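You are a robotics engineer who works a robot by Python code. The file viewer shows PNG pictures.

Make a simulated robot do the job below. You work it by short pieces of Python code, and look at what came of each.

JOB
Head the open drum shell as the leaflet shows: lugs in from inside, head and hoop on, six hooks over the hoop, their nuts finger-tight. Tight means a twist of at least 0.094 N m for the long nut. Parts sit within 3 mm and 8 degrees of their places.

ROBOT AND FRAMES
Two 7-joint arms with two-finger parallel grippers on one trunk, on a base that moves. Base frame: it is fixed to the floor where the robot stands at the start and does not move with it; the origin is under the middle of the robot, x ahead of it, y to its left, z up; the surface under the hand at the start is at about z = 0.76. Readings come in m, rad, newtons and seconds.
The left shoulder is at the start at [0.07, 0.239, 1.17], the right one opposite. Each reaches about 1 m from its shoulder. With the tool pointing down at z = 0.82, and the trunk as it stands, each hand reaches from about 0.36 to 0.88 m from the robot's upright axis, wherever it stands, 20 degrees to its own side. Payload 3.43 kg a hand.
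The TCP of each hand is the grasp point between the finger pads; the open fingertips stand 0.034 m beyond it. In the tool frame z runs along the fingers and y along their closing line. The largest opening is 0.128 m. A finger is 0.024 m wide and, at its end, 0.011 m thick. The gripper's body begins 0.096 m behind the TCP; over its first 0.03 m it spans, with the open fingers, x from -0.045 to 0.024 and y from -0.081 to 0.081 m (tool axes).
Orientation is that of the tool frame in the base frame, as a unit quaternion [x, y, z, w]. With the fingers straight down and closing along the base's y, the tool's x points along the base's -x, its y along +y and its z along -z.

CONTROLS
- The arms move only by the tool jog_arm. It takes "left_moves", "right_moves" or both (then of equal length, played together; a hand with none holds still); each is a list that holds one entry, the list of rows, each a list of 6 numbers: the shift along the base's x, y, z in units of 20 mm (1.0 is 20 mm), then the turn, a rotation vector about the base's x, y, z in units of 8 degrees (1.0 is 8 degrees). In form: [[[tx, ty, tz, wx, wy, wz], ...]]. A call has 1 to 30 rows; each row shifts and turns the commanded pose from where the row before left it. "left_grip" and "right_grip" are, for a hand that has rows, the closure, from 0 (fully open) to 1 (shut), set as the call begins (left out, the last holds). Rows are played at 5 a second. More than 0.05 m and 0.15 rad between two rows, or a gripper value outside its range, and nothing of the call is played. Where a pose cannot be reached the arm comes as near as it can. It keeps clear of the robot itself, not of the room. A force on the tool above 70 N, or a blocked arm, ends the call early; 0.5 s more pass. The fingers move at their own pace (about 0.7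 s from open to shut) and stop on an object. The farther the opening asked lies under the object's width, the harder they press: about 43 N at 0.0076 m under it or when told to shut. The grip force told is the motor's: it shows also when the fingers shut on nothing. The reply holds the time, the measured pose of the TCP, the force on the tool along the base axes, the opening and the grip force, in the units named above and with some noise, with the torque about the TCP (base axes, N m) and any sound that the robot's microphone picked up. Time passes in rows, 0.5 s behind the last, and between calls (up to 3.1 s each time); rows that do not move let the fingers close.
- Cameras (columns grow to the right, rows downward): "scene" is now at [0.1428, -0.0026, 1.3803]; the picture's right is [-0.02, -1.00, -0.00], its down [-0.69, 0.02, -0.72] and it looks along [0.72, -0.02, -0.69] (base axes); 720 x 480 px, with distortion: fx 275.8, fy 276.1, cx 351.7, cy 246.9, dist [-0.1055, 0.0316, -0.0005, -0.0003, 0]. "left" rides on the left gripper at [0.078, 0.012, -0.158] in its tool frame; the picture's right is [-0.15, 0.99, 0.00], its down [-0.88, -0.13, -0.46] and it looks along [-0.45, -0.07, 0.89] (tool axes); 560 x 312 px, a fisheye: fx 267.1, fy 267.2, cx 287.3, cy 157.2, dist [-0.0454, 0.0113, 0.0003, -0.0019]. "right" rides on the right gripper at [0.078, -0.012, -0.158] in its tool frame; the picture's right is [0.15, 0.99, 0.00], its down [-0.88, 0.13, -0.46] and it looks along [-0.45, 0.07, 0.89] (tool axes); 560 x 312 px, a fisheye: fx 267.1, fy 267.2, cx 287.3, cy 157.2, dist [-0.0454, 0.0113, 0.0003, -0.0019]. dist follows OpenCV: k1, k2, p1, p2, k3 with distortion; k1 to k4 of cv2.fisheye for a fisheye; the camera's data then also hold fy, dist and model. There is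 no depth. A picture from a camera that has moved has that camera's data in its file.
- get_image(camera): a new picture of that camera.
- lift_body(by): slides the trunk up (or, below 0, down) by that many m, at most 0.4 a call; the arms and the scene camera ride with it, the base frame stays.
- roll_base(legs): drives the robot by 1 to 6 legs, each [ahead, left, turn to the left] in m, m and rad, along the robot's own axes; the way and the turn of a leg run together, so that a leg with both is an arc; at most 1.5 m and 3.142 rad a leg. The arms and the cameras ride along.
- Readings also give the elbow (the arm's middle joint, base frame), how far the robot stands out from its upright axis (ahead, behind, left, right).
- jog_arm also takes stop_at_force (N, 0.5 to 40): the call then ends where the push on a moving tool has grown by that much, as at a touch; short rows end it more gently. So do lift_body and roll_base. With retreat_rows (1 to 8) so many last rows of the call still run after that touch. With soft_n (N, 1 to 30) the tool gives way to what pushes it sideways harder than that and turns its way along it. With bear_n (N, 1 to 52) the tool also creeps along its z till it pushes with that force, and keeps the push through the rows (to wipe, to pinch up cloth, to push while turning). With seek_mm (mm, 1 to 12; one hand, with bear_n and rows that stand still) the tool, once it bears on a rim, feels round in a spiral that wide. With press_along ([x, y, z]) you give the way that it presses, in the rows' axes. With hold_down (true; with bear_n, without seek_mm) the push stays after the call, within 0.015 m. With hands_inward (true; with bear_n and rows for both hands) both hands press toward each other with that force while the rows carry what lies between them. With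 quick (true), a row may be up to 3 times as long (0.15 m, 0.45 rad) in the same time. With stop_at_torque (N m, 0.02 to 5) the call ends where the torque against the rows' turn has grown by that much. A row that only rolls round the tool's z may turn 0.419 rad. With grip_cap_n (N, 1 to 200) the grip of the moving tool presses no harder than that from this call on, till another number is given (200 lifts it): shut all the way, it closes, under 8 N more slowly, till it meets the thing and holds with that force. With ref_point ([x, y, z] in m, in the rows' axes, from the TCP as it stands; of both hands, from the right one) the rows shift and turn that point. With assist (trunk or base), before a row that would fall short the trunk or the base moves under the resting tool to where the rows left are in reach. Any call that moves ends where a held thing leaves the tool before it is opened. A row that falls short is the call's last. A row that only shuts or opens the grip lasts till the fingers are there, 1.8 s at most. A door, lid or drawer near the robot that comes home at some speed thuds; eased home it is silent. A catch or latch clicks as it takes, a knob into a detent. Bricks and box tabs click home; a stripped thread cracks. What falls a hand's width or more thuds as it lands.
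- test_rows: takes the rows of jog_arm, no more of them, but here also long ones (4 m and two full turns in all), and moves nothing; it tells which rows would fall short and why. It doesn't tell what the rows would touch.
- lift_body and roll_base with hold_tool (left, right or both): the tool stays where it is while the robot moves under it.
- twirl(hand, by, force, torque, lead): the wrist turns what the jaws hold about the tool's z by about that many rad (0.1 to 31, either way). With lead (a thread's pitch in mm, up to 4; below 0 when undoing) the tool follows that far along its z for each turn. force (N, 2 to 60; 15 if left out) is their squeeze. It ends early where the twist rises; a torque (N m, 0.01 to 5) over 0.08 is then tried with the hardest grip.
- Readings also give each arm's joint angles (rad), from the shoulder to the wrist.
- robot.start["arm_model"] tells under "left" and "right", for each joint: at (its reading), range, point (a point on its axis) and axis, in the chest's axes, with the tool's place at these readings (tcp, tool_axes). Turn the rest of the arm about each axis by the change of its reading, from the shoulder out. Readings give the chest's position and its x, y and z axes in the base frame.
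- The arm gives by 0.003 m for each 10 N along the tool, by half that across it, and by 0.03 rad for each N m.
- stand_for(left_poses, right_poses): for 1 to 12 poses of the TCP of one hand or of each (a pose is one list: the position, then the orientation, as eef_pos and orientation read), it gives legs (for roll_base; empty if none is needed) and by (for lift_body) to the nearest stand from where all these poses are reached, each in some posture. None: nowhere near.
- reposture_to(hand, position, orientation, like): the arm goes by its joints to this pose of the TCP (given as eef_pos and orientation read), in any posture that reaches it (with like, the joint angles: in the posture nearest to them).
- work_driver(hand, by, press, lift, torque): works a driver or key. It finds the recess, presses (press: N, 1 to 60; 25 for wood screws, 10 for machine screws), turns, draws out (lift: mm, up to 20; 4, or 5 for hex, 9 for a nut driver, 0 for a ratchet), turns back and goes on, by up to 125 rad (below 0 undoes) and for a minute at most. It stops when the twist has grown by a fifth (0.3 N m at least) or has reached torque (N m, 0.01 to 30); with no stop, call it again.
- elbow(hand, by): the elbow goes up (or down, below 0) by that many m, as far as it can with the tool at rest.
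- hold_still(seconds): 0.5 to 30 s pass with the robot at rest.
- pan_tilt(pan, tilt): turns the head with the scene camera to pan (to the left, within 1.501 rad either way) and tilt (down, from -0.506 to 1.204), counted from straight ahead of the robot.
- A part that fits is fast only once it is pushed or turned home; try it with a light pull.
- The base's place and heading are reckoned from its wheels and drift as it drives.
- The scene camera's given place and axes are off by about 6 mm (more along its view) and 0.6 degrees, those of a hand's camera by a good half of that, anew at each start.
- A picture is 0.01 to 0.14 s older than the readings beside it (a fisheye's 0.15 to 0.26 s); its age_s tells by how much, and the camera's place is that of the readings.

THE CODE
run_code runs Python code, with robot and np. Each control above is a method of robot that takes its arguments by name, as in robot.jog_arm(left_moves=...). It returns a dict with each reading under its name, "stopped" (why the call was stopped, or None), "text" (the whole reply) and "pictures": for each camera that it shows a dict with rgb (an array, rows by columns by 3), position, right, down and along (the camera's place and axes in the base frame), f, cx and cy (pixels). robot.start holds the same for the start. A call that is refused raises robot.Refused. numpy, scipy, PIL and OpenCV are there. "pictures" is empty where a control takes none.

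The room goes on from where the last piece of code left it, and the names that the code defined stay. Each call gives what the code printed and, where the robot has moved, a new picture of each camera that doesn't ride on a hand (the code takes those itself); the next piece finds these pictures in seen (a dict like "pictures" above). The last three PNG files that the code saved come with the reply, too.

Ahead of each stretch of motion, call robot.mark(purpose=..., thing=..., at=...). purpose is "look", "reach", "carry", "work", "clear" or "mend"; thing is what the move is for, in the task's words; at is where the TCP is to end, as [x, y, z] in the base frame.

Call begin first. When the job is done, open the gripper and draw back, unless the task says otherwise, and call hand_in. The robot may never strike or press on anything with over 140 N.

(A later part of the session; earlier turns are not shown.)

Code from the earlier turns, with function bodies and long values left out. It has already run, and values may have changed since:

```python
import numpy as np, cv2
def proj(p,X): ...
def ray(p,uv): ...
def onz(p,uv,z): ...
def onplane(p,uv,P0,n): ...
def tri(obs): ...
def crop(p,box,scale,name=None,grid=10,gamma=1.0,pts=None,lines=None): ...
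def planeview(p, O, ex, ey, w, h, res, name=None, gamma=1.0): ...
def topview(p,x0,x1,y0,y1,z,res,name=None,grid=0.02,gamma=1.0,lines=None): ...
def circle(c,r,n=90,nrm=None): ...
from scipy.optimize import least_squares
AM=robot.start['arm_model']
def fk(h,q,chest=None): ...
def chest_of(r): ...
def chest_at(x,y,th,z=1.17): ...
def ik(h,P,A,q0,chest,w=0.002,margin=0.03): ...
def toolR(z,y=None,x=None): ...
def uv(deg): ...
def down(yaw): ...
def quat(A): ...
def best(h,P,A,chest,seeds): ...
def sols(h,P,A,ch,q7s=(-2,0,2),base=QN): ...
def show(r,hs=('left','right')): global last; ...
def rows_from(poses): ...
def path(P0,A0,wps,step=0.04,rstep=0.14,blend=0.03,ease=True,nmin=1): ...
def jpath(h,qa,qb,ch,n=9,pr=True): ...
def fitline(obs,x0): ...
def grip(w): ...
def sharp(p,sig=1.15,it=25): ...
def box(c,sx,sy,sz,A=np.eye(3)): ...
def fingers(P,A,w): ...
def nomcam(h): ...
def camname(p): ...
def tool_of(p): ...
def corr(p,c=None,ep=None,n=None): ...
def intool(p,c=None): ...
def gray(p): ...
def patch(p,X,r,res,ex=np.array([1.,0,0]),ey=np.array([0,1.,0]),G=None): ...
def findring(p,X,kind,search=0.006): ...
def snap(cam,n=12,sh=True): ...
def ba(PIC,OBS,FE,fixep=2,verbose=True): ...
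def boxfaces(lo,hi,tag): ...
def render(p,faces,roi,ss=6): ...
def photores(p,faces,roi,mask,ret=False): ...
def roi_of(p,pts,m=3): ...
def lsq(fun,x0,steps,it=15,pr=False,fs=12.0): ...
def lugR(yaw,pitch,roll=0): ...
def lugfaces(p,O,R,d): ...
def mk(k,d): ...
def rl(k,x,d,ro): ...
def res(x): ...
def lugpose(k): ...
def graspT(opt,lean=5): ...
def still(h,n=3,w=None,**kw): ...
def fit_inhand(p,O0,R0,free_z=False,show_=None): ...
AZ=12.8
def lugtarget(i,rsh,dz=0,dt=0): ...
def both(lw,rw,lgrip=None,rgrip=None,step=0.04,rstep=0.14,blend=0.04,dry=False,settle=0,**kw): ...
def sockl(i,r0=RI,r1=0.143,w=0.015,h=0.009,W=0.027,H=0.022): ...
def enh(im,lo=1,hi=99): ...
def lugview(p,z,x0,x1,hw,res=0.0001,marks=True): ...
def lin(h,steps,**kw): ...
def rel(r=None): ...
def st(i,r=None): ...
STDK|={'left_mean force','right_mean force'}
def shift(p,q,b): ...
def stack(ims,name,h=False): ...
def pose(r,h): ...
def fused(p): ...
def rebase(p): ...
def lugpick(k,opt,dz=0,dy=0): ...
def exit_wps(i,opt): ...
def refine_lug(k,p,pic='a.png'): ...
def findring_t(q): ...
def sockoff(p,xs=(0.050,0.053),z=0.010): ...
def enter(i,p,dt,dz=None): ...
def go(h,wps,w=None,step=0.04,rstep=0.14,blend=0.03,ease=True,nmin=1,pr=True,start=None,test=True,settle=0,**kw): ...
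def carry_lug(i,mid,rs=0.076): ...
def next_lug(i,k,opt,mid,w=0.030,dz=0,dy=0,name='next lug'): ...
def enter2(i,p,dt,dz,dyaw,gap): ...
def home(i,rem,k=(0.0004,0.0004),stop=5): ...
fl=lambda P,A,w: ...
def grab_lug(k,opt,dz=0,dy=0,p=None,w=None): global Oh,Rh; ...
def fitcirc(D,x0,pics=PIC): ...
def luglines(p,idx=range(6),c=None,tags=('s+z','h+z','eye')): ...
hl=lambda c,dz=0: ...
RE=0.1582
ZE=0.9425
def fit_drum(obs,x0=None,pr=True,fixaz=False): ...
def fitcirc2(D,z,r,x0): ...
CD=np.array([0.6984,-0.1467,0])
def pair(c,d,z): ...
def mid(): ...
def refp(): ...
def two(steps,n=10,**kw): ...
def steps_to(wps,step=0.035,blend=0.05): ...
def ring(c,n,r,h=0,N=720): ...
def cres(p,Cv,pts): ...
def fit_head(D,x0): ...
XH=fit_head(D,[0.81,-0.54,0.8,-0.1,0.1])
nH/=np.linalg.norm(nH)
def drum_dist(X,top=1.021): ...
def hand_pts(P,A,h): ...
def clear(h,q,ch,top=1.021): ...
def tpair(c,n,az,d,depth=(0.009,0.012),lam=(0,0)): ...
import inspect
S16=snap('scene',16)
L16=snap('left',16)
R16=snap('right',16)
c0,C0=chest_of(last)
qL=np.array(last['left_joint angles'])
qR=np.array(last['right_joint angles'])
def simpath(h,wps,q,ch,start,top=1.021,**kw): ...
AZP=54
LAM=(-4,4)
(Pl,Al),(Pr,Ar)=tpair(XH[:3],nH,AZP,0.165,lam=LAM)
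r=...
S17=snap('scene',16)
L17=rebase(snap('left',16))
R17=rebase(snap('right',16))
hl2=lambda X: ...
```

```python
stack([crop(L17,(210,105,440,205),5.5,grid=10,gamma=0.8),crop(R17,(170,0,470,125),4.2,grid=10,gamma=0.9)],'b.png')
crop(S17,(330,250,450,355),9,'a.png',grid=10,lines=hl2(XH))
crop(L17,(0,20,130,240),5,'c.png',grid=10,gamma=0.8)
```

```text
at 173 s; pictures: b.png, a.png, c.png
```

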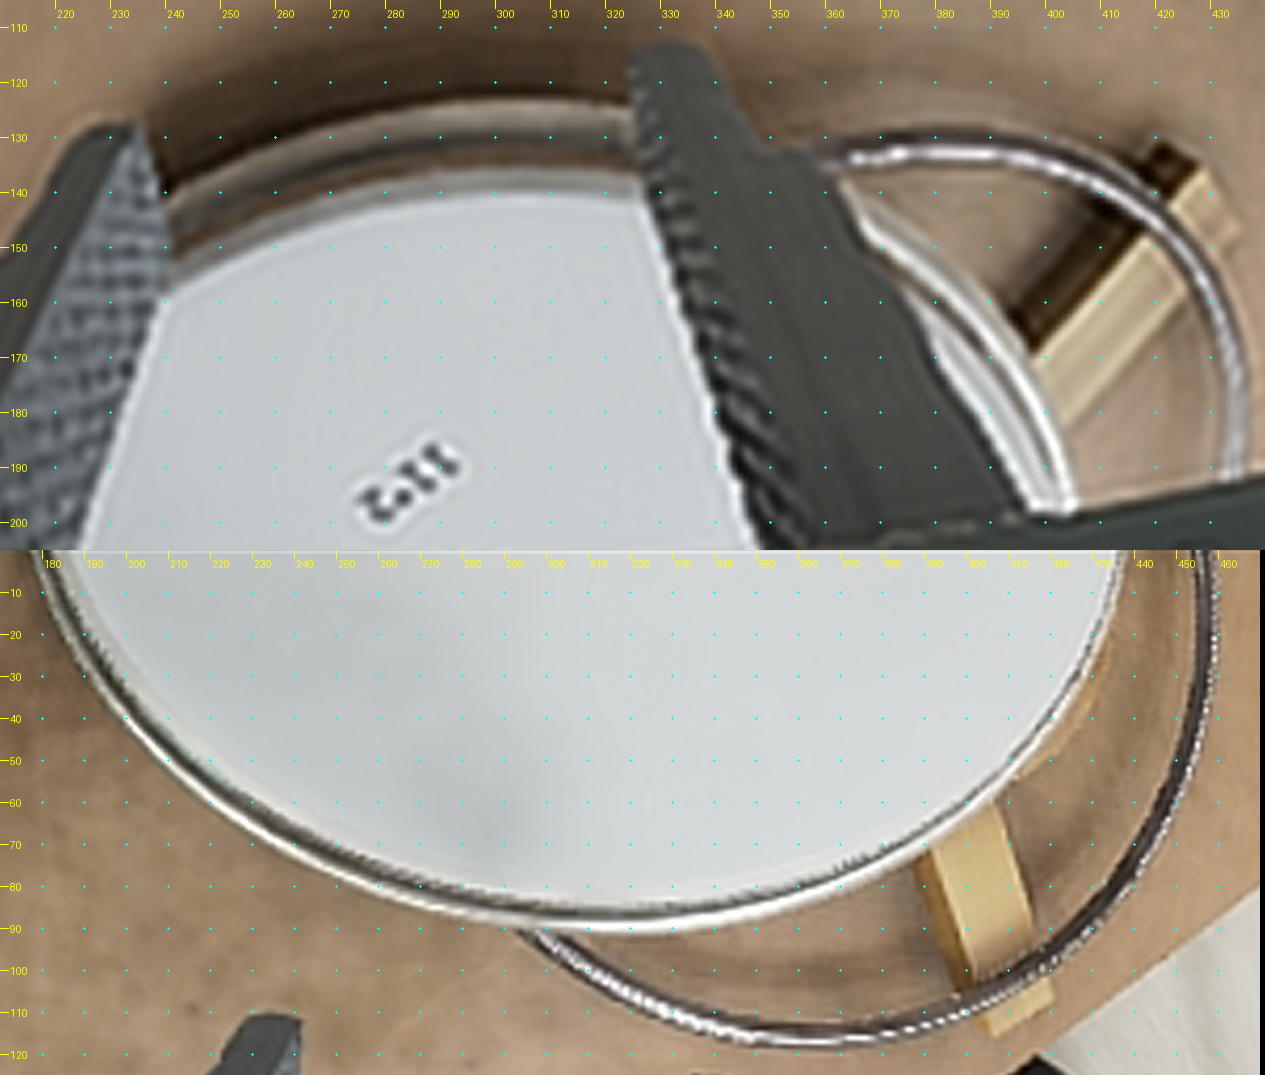

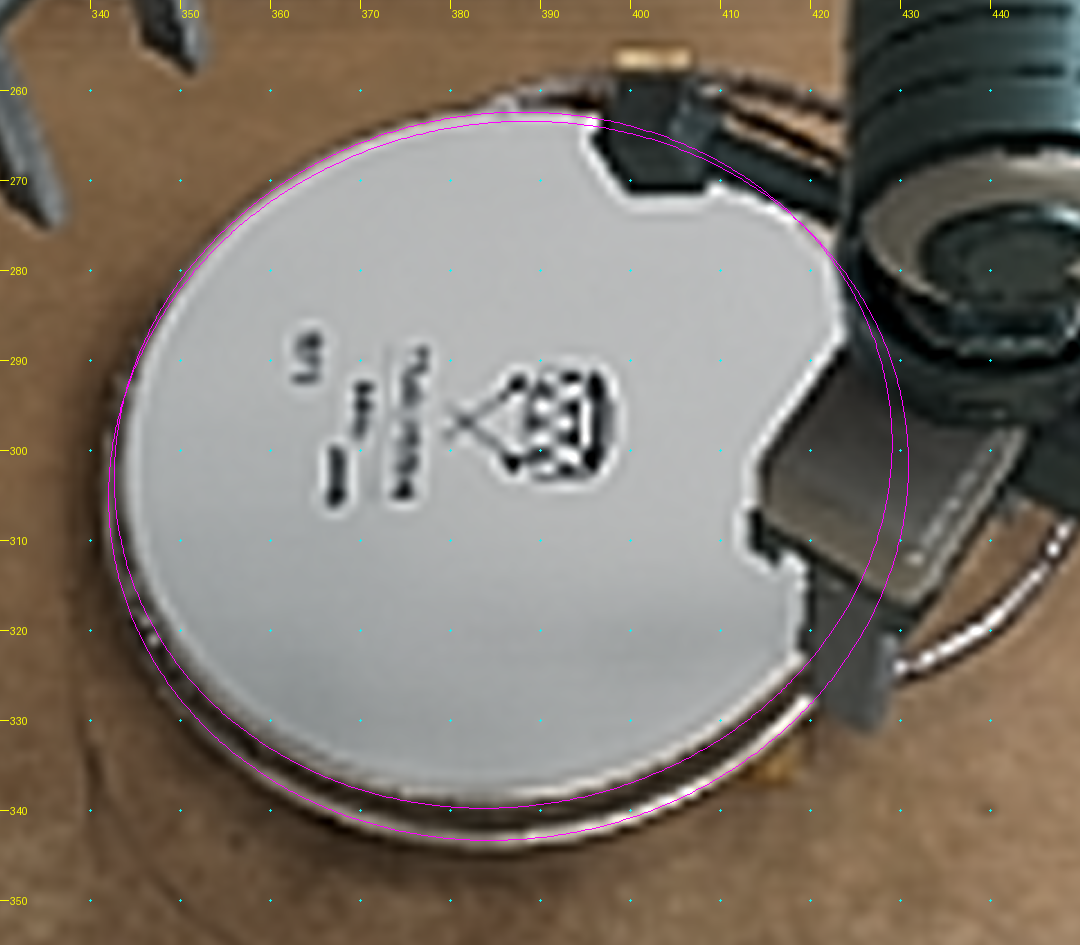

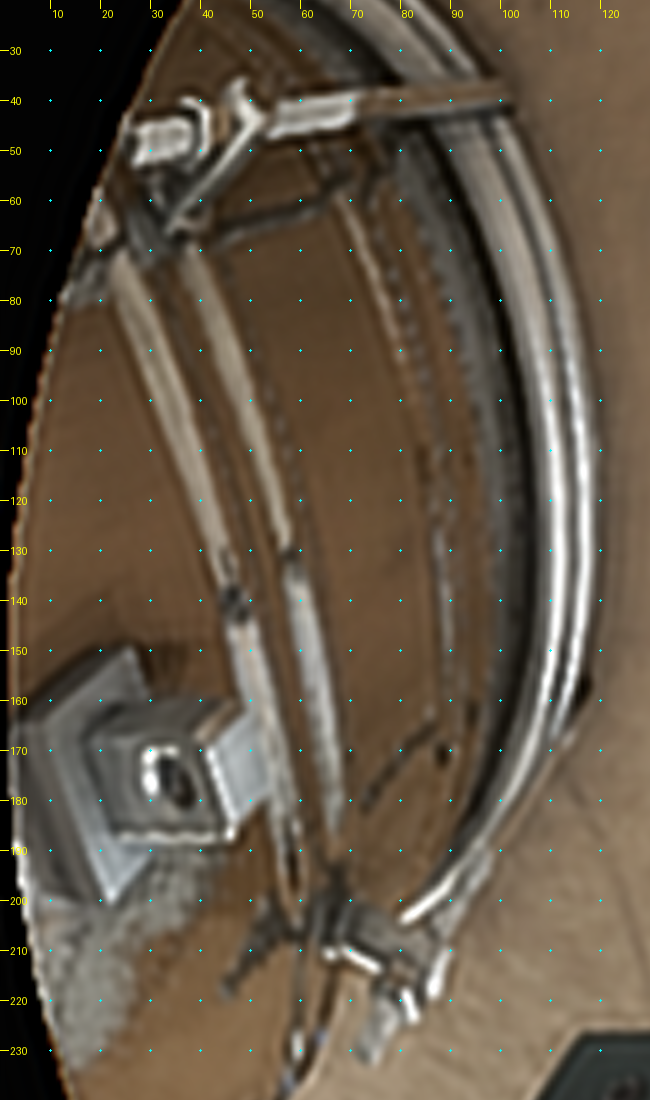

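```python
def raydist(p,pts,c,n,R):
    """signed distance of the rays from the ring's centre line, + outside"""
    Cv=ring(c,n,R,N=1441); V=ray(p,pts); o=[]
    for v_ in V:
        d=Cv-p['position']; perp=np.outer(d@v_,v_)-d; dist=np.linalg.norm(perp,axis=1); j=dist.argmin()
        t=Cv[(j+1)%1440]-Cv[(j-1)%1440]; m=np.cross(t,v_); m/=np.linalg.norm(m)
        dc=np.array(c)-p['position']; inw=dc-(dc@v_)*v_
        if m@inw>0: m=-m
        o.append(perp[j]@m)
    return np.array(o)
DD=[(L17,1,[(241,139),(260,129.5),(280,124.3),(300,123),(324,124.5),(367,141.5),(385,154),(398,172),(405.5,196)],1),
    (L17,-1,[(242,149),(260,139.5),(280,134),(300,132),(325,133.5)],0.5),
    (R17,1,[(178,3),(190,27.5),(220,59.8),(260,83),(290,89.7),(320,91.7),(360,85.5),(390,70.5),(411,53),(428,28),(437,2)],1),
    (S17,0,[(400,341.5),(410,336.5),(419,328.5),(385,343.3),(370,341.5)],0.3)]
def resh(x):
    o=[]
    for p,s,pts,w in DD: o+=list((raydist(p,pts,x[:3],[x[3],x[4],1],x[5])-s*x[6])*1000*w)
    n=np.array([x[3],x[4],1]);n/=np.linalg.norm(n)
    return o+[(x[5]+x[6]-0.1475)*2000,(x[6]-0.0047)*1000,(x[2]-x[5]*np.sqrt(1-n[2]**2)-x[6]-0.760)*500]
s=least_squares(resh,list(XH)+[0.1428,0.0047],x_scale=[1e-3]*3+[0.01]*2+[1e-3]*2,diff_step=1e-4); print(s.x,np.round(s.fun,1))
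XH2=s.x; nH2=np.array([XH2[3],XH2[4],1]); nH2/=np.linalg.norm(nH2)
(Pl,Al),(Pr,Ar)=tpair(XH2[:3],nH2,AZP,0.1555,lam=LAM)
for P,A in((Pl,Al),(Pr,Ar)):
    print(P,[np.round(np.array(L)[:4,2],4) for L in fl(P,A,0.07)])
ch=chest_of(last); q,e=ik('left',Pl,Al,last['left_joint angles'],ch); print(q,e,clear('left',q,ch))
```

```text
[ 0.8188 -0.5396  0.7969 -0.1523  0.1939  0.1419  0.0049] [-0.   0.9  0.8 -0.1 -0.1 -1.7  0.  -0.4 -1.  -0.4  0.1  0.  -0.1  0.  -0.1 -1.  -1.3  0.4 -0.3  0.2  1.1  0.3  0.2 -0.3  0.1  0.2 -0.  -0.4 -0.5 -0.1 -1.4
  0.2 -1. ]
[ 0.9071 -0.4122  0.8114] [array([0.789 , 0.7865, 0.7864, 0.7889]), array([0.7703, 0.7678, 0.7677, 0.7702])]
[ 0.7215 -0.6609  0.8282] [array([0.8059, 0.8033, 0.8032, 0.8058]), array([0.7872, 0.7846, 0.7845, 0.7871])]
[ 1.1039  0.0157 -1.429   0.6813  1.1747 -1.0595 -1.612 ] 2.4587686424091626e-05 {'upper': np.float64(0.06494439439434148), 'fore': np.float64(0.02674433080523718), 'wr': np.float64(0.08416148462823157), 'hand': np.float64(0.05170619827963116)}
at 173 s; pictures: none, as the robot has not moved
```

```python
XH=XH2[:5]; nH=nH2
(Pl,Al),(Pr,Ar)=tpair(XH[:3],nH,AZP,0.163,depth=(0.010,0.011),lam=LAM)
robot.mark(purpose='mend',thing='head',at=[float(v) for v in Pl])
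r=both([(Pl,Al)],[(Pr,Ar)],step=0.012,stop_at_force=6,settle=2)
print(last['chest position'],clear('left',last['left_joint angles'],chest_of(last)))
S18=snap('scene',16); L18=rebase(snap('left',16)); R18=rebase(snap('right',16))
crop(S18,(150,150,500,400),3.5,'a.png',grid=0)
stack([crop(L18,(0,0,560,312),2,grid=0,lines=hl2(XH)),crop(R18,(0,0,560,312),2,grid=0,lines=hl2(XH))],'b.png')
```

```text
t=177.2 stop=None
 left P=[ 0.914  -0.4059  0.8098] z=[ 0.188 -0.136 -0.973] x=[0.589 0.808 0.   ] F=[0.4, 0.1, -0.2] T=[0.0, 0.0, 0.03] w=0.0695 gf=0.0 q=[1.1, 0.021, -1.407, 0.67, 1.169, -1.059, -1.639] elb=[0.5777, -0.2246, 1.1439]
 right P=[ 0.7178 -0.6672  0.8306] z=[ 0.183 -0.137 -0.974] x=[ 0.59   0.807 -0.002] F=[0.5, -0.7, -0.8] T=[0.0, 0.02, 0.01] w=0.0698 gf=0.0 q=[1.119, 0.705, -1.724, 1.857, -2.267, 1.36, 0.475] elb=[0.5744, -0.9387, 1.1782]
[0.1533, -0.4868, 1.3343] {'upper': np.float64(0.06394477602272661), 'fore': np.float64(0.02392814643013809), 'wr': np.float64(0.07903023231576116), 'hand': np.float64(0.04560146810073977)}
at 177 s; pictures: scene, a.png, b.png
```

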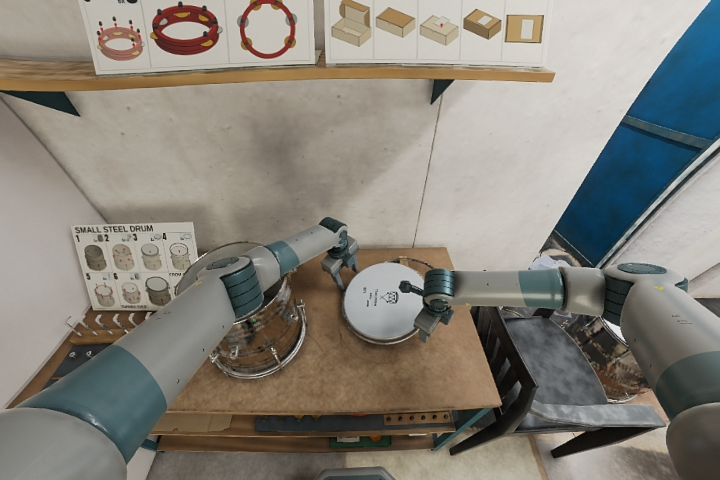

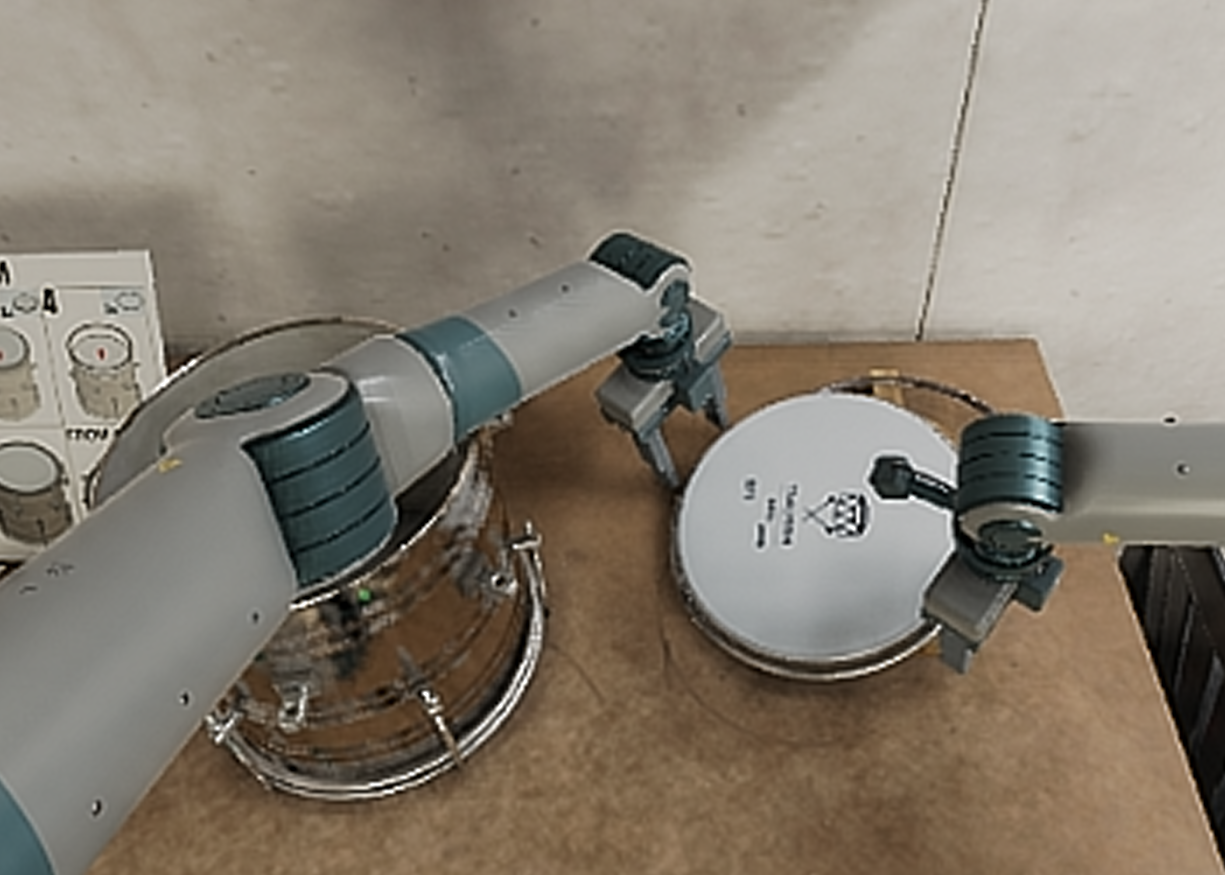

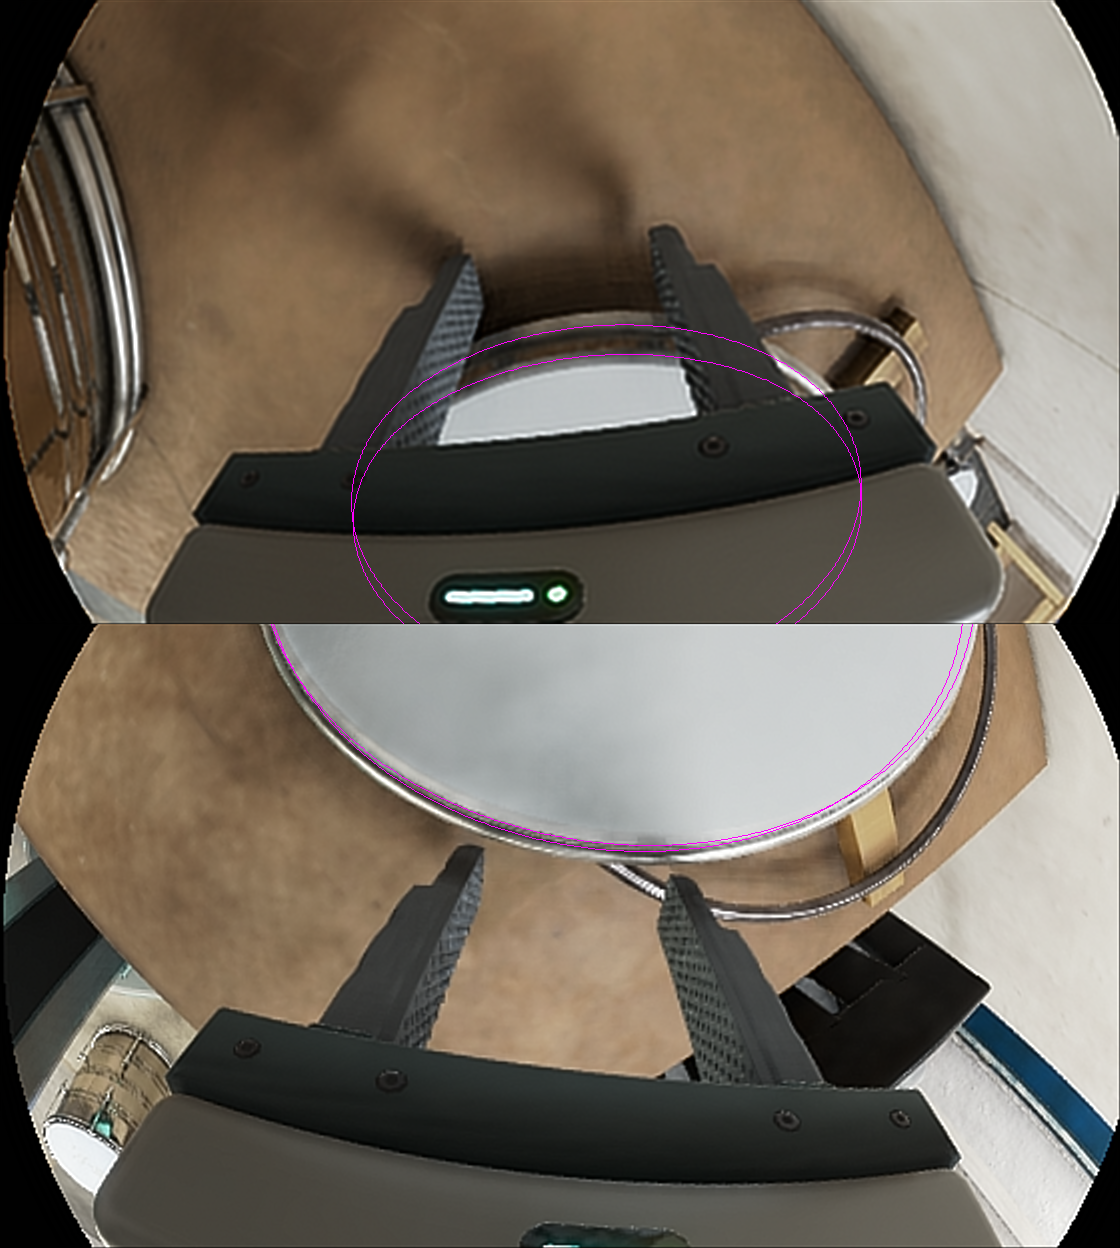

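```python
eH=uv(AZP)-nH*(uv(AZP)@nH); eH/=np.linalg.norm(eH)
def pairrows(ls,rs,settle=0,**kw):
    f=lambda S:[[float(v) for v in np.r_[np.array(s[:3])/0.02,(np.array(s[3:])/8 if len(s)>3 else np.zeros(3))]] for s in S]+[[0.]*6]*settle
    r=robot.jog_arm(left_moves=[f(ls)],right_moves=[f(rs)],**kw); show(r); sq(r); return r
def sq(r):
    Pl_,Pr_=pose(r,'left')[0],pose(r,'right')[0]; e=(Pl_-Pr_)/np.linalg.norm(Pl_-Pr_)
    print('mid',(Pl_+Pr_)/2,'half %.4f'%(np.linalg.norm(Pl_-Pr_)/2),'squeeze L %.1f R %.1f'%(np.array(r['left_ft_force'])@e,-np.array(r['right_ft_force'])@e),'sum',np.array(r['left_ft_force'])+r['right_ft_force'],{k:r[k] for k in r if k not in STDK or 'mean' in k or 'sound' in k})
st=[0.002,0.002,0.002,0.0015,0.0012,0.001,0.0008,0.0005]
r=pairrows([-eH*s for s in st],[eH*s for s in st],settle=3)
print(r['text'][-600:])
```

```text
t=179.5 stop=None
 left P=[ 0.9086 -0.4119  0.8102] z=[ 0.189 -0.136 -0.973] x=[0.589 0.808 0.002] F=[3.7, 3.1, 0.0] T=[0.07, -0.04, -0.07] w=0.0703 gf=0.1 q=[1.096, 0.028, -1.414, 0.714, 1.148, -1.068, -1.597] elb=[0.5773, -0.2235, 1.1433]
 right P=[ 0.7229 -0.6607  0.8294] z=[ 0.181 -0.14  -0.974] x=[ 0.587  0.81  -0.007] F=[-2.5, -3.5, 0.6] T=[-0.1, 0.05, 0.12] w=0.0698 gf=0.0 q=[1.122, 0.681, -1.721, 1.834, -2.258, 1.365, 0.466] elb=[0.5806, -0.9305, 1.1789]
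mid [ 0.8158 -0.5363  0.8198] half 0.1555 squeeze L 4.7 R 4.3 sum [ 1.2 -0.4  0.6] {'left_mean force': [3.11, 3.74, 0.44], 'right_mean force': [-2.52, -3.33, 0.57]}
.0698
right_gripper_force: 0.0
right_joint angles: [1.122, 0.681, -1.721, 1.834, -2.258, 1.365, 0.466]
right_elbow: [0.5806, -0.9305, 1.1789]
left joints allow a turn about the tool's z of: [1.396, -4.887]
right joints allow a turn about the tool's z of: [3.142, -3.84]
trunk travel left (down, up): [-0.815, 0.125]
robot x, y, heading: [0.1475, -0.4853, 0.102]
stands out: [0.816, 0.299, 0.303, 0.56]
chest position: [0.1533, -0.4868, 1.3343]
chest axes: [[0.995, 0.1002, -0.0046], [-0.1002, 0.995, 0.001], [0.0047, -0.0005, 1.0]]
head pan, tilt: [-0.021, 0.761]
stops so far: 1, the hardest at 75 N
at 180 s; pictures: scene
```

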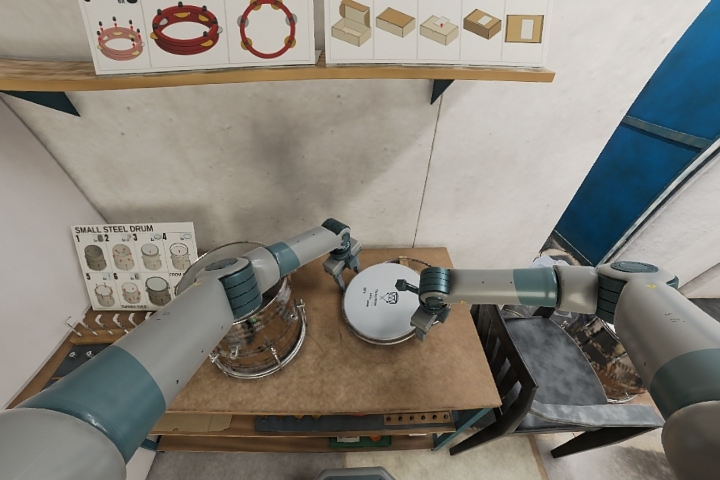

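```python
st=[0.0012,0.0012,0.0012,0.0008]
r=pairrows([-eH*s for s in st],[eH*s for s in st],settle=3)
L19=rebase(snap('left',12)); R19=rebase(snap('right',12))
stack([crop(L19,(170,80,440,230),4,grid=0,gamma=0.8),crop(R19,(170,40,440,190),4,grid=0)],'b.png')
```

```text
t=181.0 stop=None
 left P=[ 0.9073 -0.4122  0.8117] z=[ 0.194 -0.126 -0.973] x=[0.585 0.811 0.011] F=[7.3, 9.3, 0.0] T=[0.11, -0.2, -0.02] w=0.0703 gf=0.4 q=[1.096, 0.035, -1.417, 0.731, 1.138, -1.07, -1.58] elb=[0.5767, -0.2191, 1.1443]
 right P=[ 0.7238 -0.6598  0.8282] z=[ 0.178 -0.143 -0.974] x=[ 0.585  0.811 -0.012] F=[-7.6, -8.8, 1.3] T=[-0.19, 0.13, 0.19] w=0.0700 gf=0.5 q=[1.122, 0.674, -1.723, 1.822, -2.251, 1.368, 0.459] elb=[0.58, -0.9261, 1.1787]
mid [ 0.8156 -0.536   0.8199] half 0.1543 squeeze L 11.8 R 11.6 sum [-0.3  0.5  1.3] {'left_mean force': [6.96, 9.02, -0.31], 'right_mean force': [-7.77, -8.46, 0.91]}
at 181 s; pictures: scene, b.png
```

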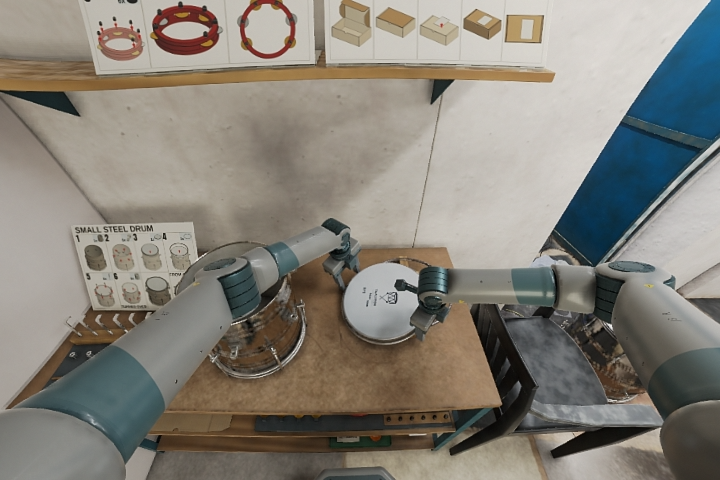

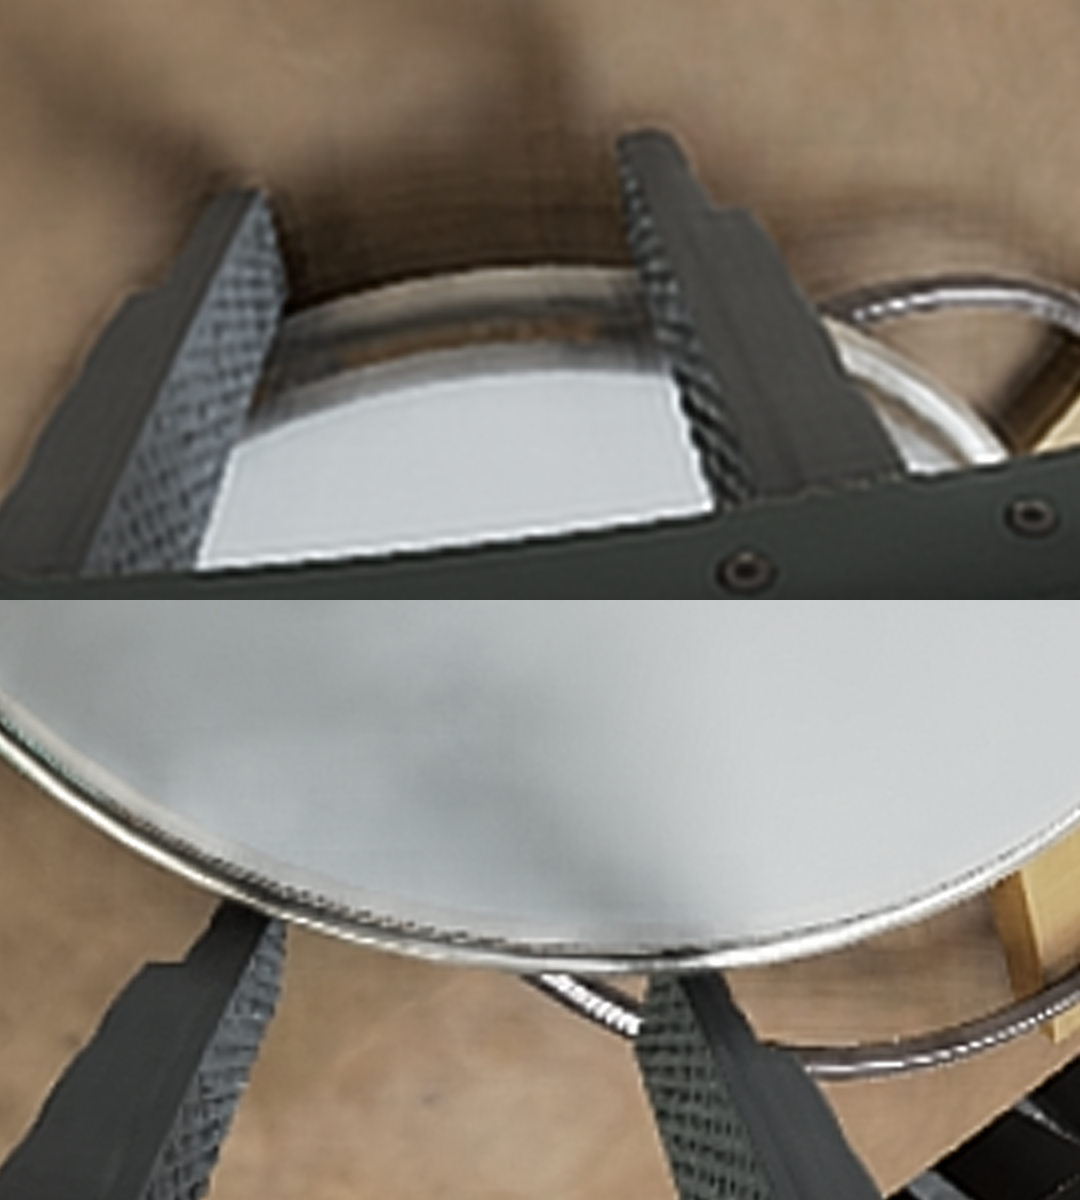

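```python
# pair state: c(3), nx, ny, az, d, lamL, lamR
def pstate(s):
    n=np.array([s[3],s[4],1.]); n/=np.linalg.norm(n); return tpair(np.array(s[:3]),n,s[5],s[6],depth=DEP,lam=(s[7],s[8]))
def pairgo(states,settle=0,dry=False,**kw):
    global PS
    S=[PS]+[np.array(s,float) for s in states]; pp=[pstate(s) for s in S]
    a=rows_from([p[0] for p in pp])+[[0.]*6]*settle; b=rows_from([p[1] for p in pp])+[[0.]*6]*settle
    t=robot.test_rows(left_moves=[a],right_moves=[b])['text']
    if dry or t.count('every row is in reach')<1 or 'short' in t: print(len(a),t); return None
    r=robot.jog_arm(left_moves=[a],right_moves=[b],**kw); PS=S[-1]; show(r); sq(r); return r
def ramp(n,k=3):
    w=np.ones(n); 
    for i in range(min(k,n//2)): w[i]=w[-1-i]=(i+1)/(k+1)
    return np.cumsum(w)/w.sum()
DEP=(0.014,0.014)
PS=np.r_[XH[:3]-0.0035*nH*0,XH[3],XH[4],AZP,0.1476,-4,4]
print(robot.test_rows(left_moves=[[[0,0,0.1,0,0,0]]],right_moves=[[[0,0,0.1,0,0,0]]])['text'])
sts=[]
for d in (0.146,0.1444,0.143,0.143):
    s=PS.copy(); s[6]=d; sts.append(s)
b0=sts[-1]
for t in ramp(20):
    s=b0.copy(); s[2]+=0.10*t; u=np.clip((t-0.2)/0.8,0,1); s[3:5]*=(1-u); s[7]=-4+8*u; sts.append(s)
r=pairgo(sts,settle=3)
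S20=snap('scene',12); L20=rebase(snap('left',12)); R20=rebase(snap('right',12))
stack([crop(L20,(170,80,440,230),4,grid=0,gamma=0.8),crop(R20,(170,40,440,190),4,grid=0)],'b.png')
```

```text
every row is in reach
t=186.5 stop=None
 left P=[ 0.9109 -0.4107  0.919 ] z=[-0.023 -0.034 -0.999] x=[ 0.584  0.811 -0.041] F=[14.3, 18.8, -1.2] T=[0.42, -0.35, -0.22] w=0.0701 gf=1.4 q=[1.279, -0.08, -1.389, 0.534, 1.288, -1.422, -1.689] elb=[0.6063, -0.2658, 1.2171]
 right P=[ 0.7292 -0.6641  0.9178] z=[ 0.024  0.033 -0.999] x=[0.578 0.815 0.04 ] F=[-14.5, -19.1, 0.5] T=[-0.3, 0.22, 0.4] w=0.0700 gf=1.5 q=[1.236, 0.791, -1.6, 1.868, -1.894, 1.347, 0.262] elb=[0.5729, -0.9684, 1.2254]
mid [ 0.82   -0.5374  0.9184] half 0.1559 squeeze L 23.6 R 24.0 sum [-0.2 -0.3 -0.7] {'left_mean force': [14.12, 19.12, -0.5], 'right_mean force': [-14.27, -19.4, -0.24]}
at 187 s; pictures: scene, b.png
```

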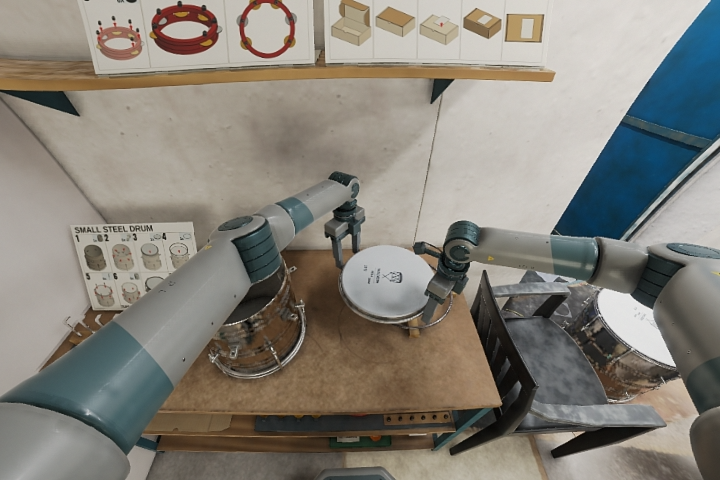

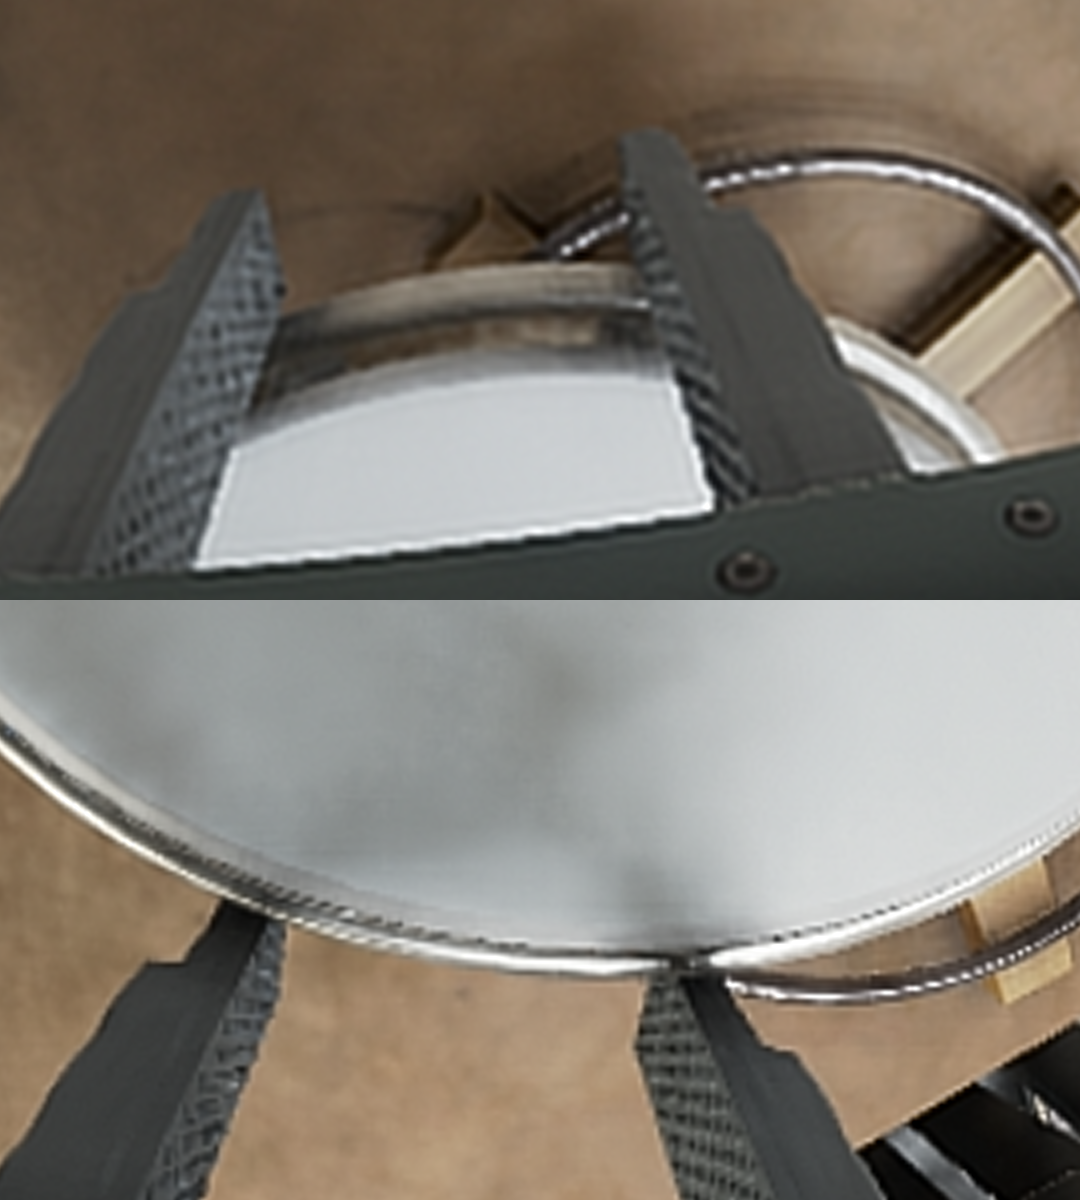

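```python
robot.mark(purpose='carry',thing='head',at=[float(CD[0]+0.046),float(CD[1]+0.149),1.03])
def along(pts,ts,blend=0.05):
    pp=path(np.array(pts[0]),np.eye(3),[(w,None) for w in pts[1:]],step=0.002,blend=blend,ease=False); Pn=np.array([p[0] for p in pp])
    s=np.r_[0,np.cumsum(np.linalg.norm(np.diff(Pn,axis=0),axis=1))]; return np.array([[np.interp(t*s[-1],s,Pn[:,k]) for k in range(3)] for t in ts]),s[-1]
b0=PS.copy(); WP=[b0[:3],[0.80,-0.485,1.062],[CD[0],CD[1],1.062]]
ts=np.r_[0.5*ramp(24),0.5+0.5*ramp(24)]; Cc,Ln=along(WP,ts); print(Ln)
STS=[]
for t,c_ in zip(ts,Cc):
    s=b0.copy(); s[:3]=c_; s[5]=54+(72.8-54)*t; STS.append(s)
r=pairgo(STS[:24])
S20=snap('scene',4); L20=rebase(snap('left',8)); R20=rebase(snap('right',8))
stack([crop(L20,(170,80,440,230),3,grid=0,gamma=0.8),crop(R20,(170,40,440,190),3,grid=0)],'b.png')
```

```text
0.5146795080536106
t=191.7 stop=None
 left P=[ 0.8406 -0.2519  1.0867] z=[-0.016 -0.036 -0.999] x=[ 0.444  0.895 -0.039] F=[13.6, 25.0, -1.1] T=[0.64, -0.34, -0.11] w=0.0699 gf=1.7 q=[1.401, 0.452, -1.285, 1.328, 1.401, -1.721, -1.288] elb=[0.5707, -0.0439, 1.2743]
 right P=[ 0.7044 -0.5279  1.0835] z=[ 0.018  0.035 -0.999] x=[0.438 0.898 0.039] F=[-14.3, -25.1, -0.5] T=[-0.45, 0.22, 0.42] w=0.0700 gf=1.8 q=[1.491, 0.545, -1.506, 1.955, -1.644, 1.581, 0.389] elb=[0.6417, -0.8681, 1.3061]
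mid [ 0.7725 -0.3899  1.0851] half 0.1539 squeeze L 28.4 R 28.8 sum [-0.7 -0.1 -1.6] {}
at 192 s; pictures: scene, b.png
```

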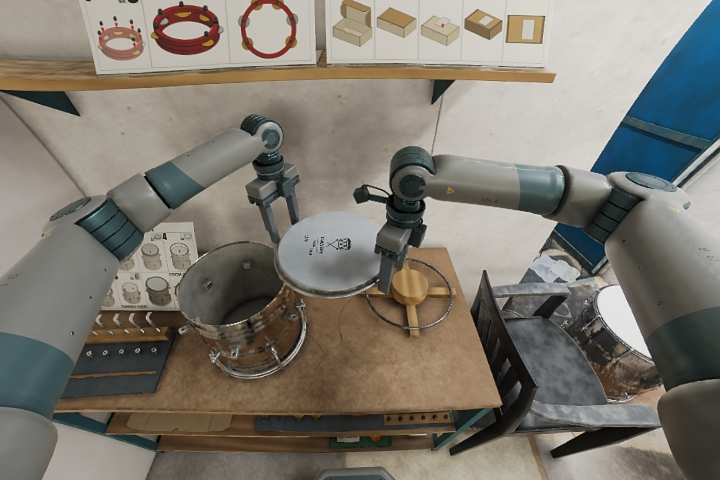

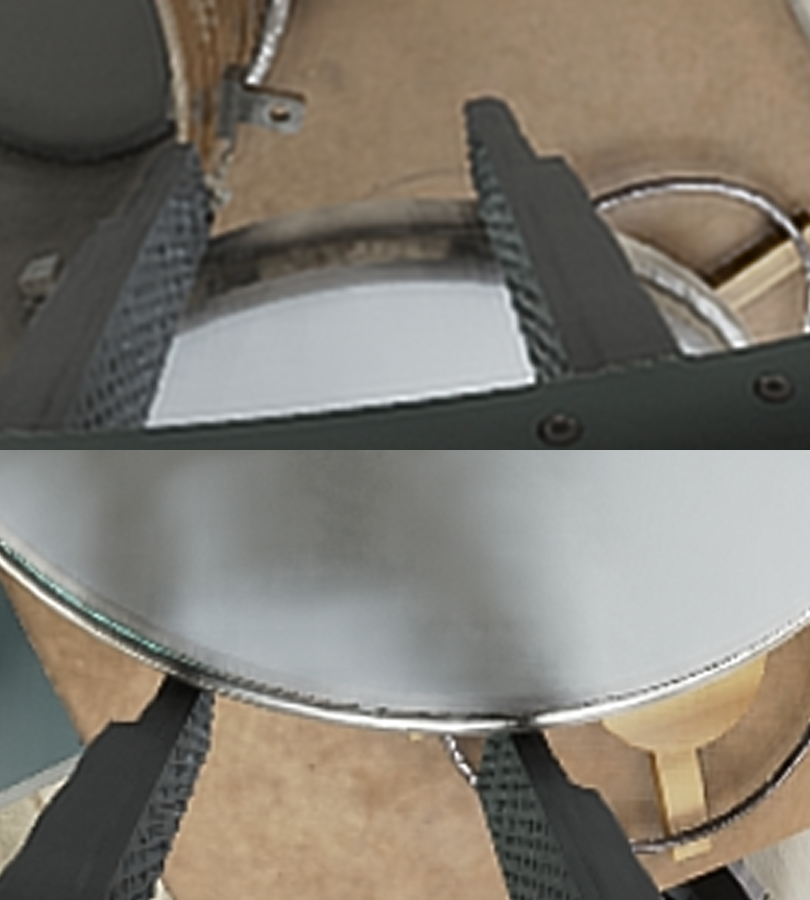

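```python
r=pairgo(STS[24:],settle=3)
S21=snap('scene',16); L21=rebase(snap('left',16)); R21=rebase(snap('right',16))
eyes=lambda:[circle(np.array([CD[0],CD[1],ZE])+RE*uv(AZ+60*i),0.0034) for i in range(6)]
Xh=np.r_[mid()[:2],mid()[2]-0.02,0,0]
crop(S21,(140,170,360,390),4.5,'a.png',grid=10,lines=eyes()+hl2(Xh))
stack([crop(L21,(0,0,560,312),2.2,grid=0,lines=eyes()+hl2(Xh)),crop(R21,(0,0,560,312),2.2,grid=0,lines=eyes()+hl2(Xh))],'b.png')
```

```text
t=197.6 stop=None
 left P=[0.7428 0.0065 1.087 ] z=[-0.007 -0.04  -0.999] x=[ 0.287  0.957 -0.041] F=[9.1, 30.3, -0.4] T=[0.73, -0.2, -0.2] w=0.0700 gf=1.9 q=[1.318, 0.967, -1.206, 1.529, 1.456, -1.703, -1.435] elb=[0.4207, 0.1175, 1.2835]
 right P=[ 0.654  -0.2913  1.0838] z=[ 0.012  0.037 -0.999] x=[0.284 0.958 0.039] F=[-9.4, -29.6, -0.6] T=[-0.52, 0.16, 0.35] w=0.0701 gf=2.2 q=[1.492, -0.003, -1.522, 1.614, -1.667, 1.588, 0.429] elb=[0.6612, -0.6385, 1.3097]
mid [ 0.6984 -0.1424  1.0854] half 0.1554 squeeze L 31.6 R 31.1 sum [-0.3  0.7 -1. ] {'left_mean force': [9.33, 30.2, -0.82], 'right_mean force': [-9.58, -29.81, -0.35]}
at 198 s; pictures: scene, a.png, b.png
```

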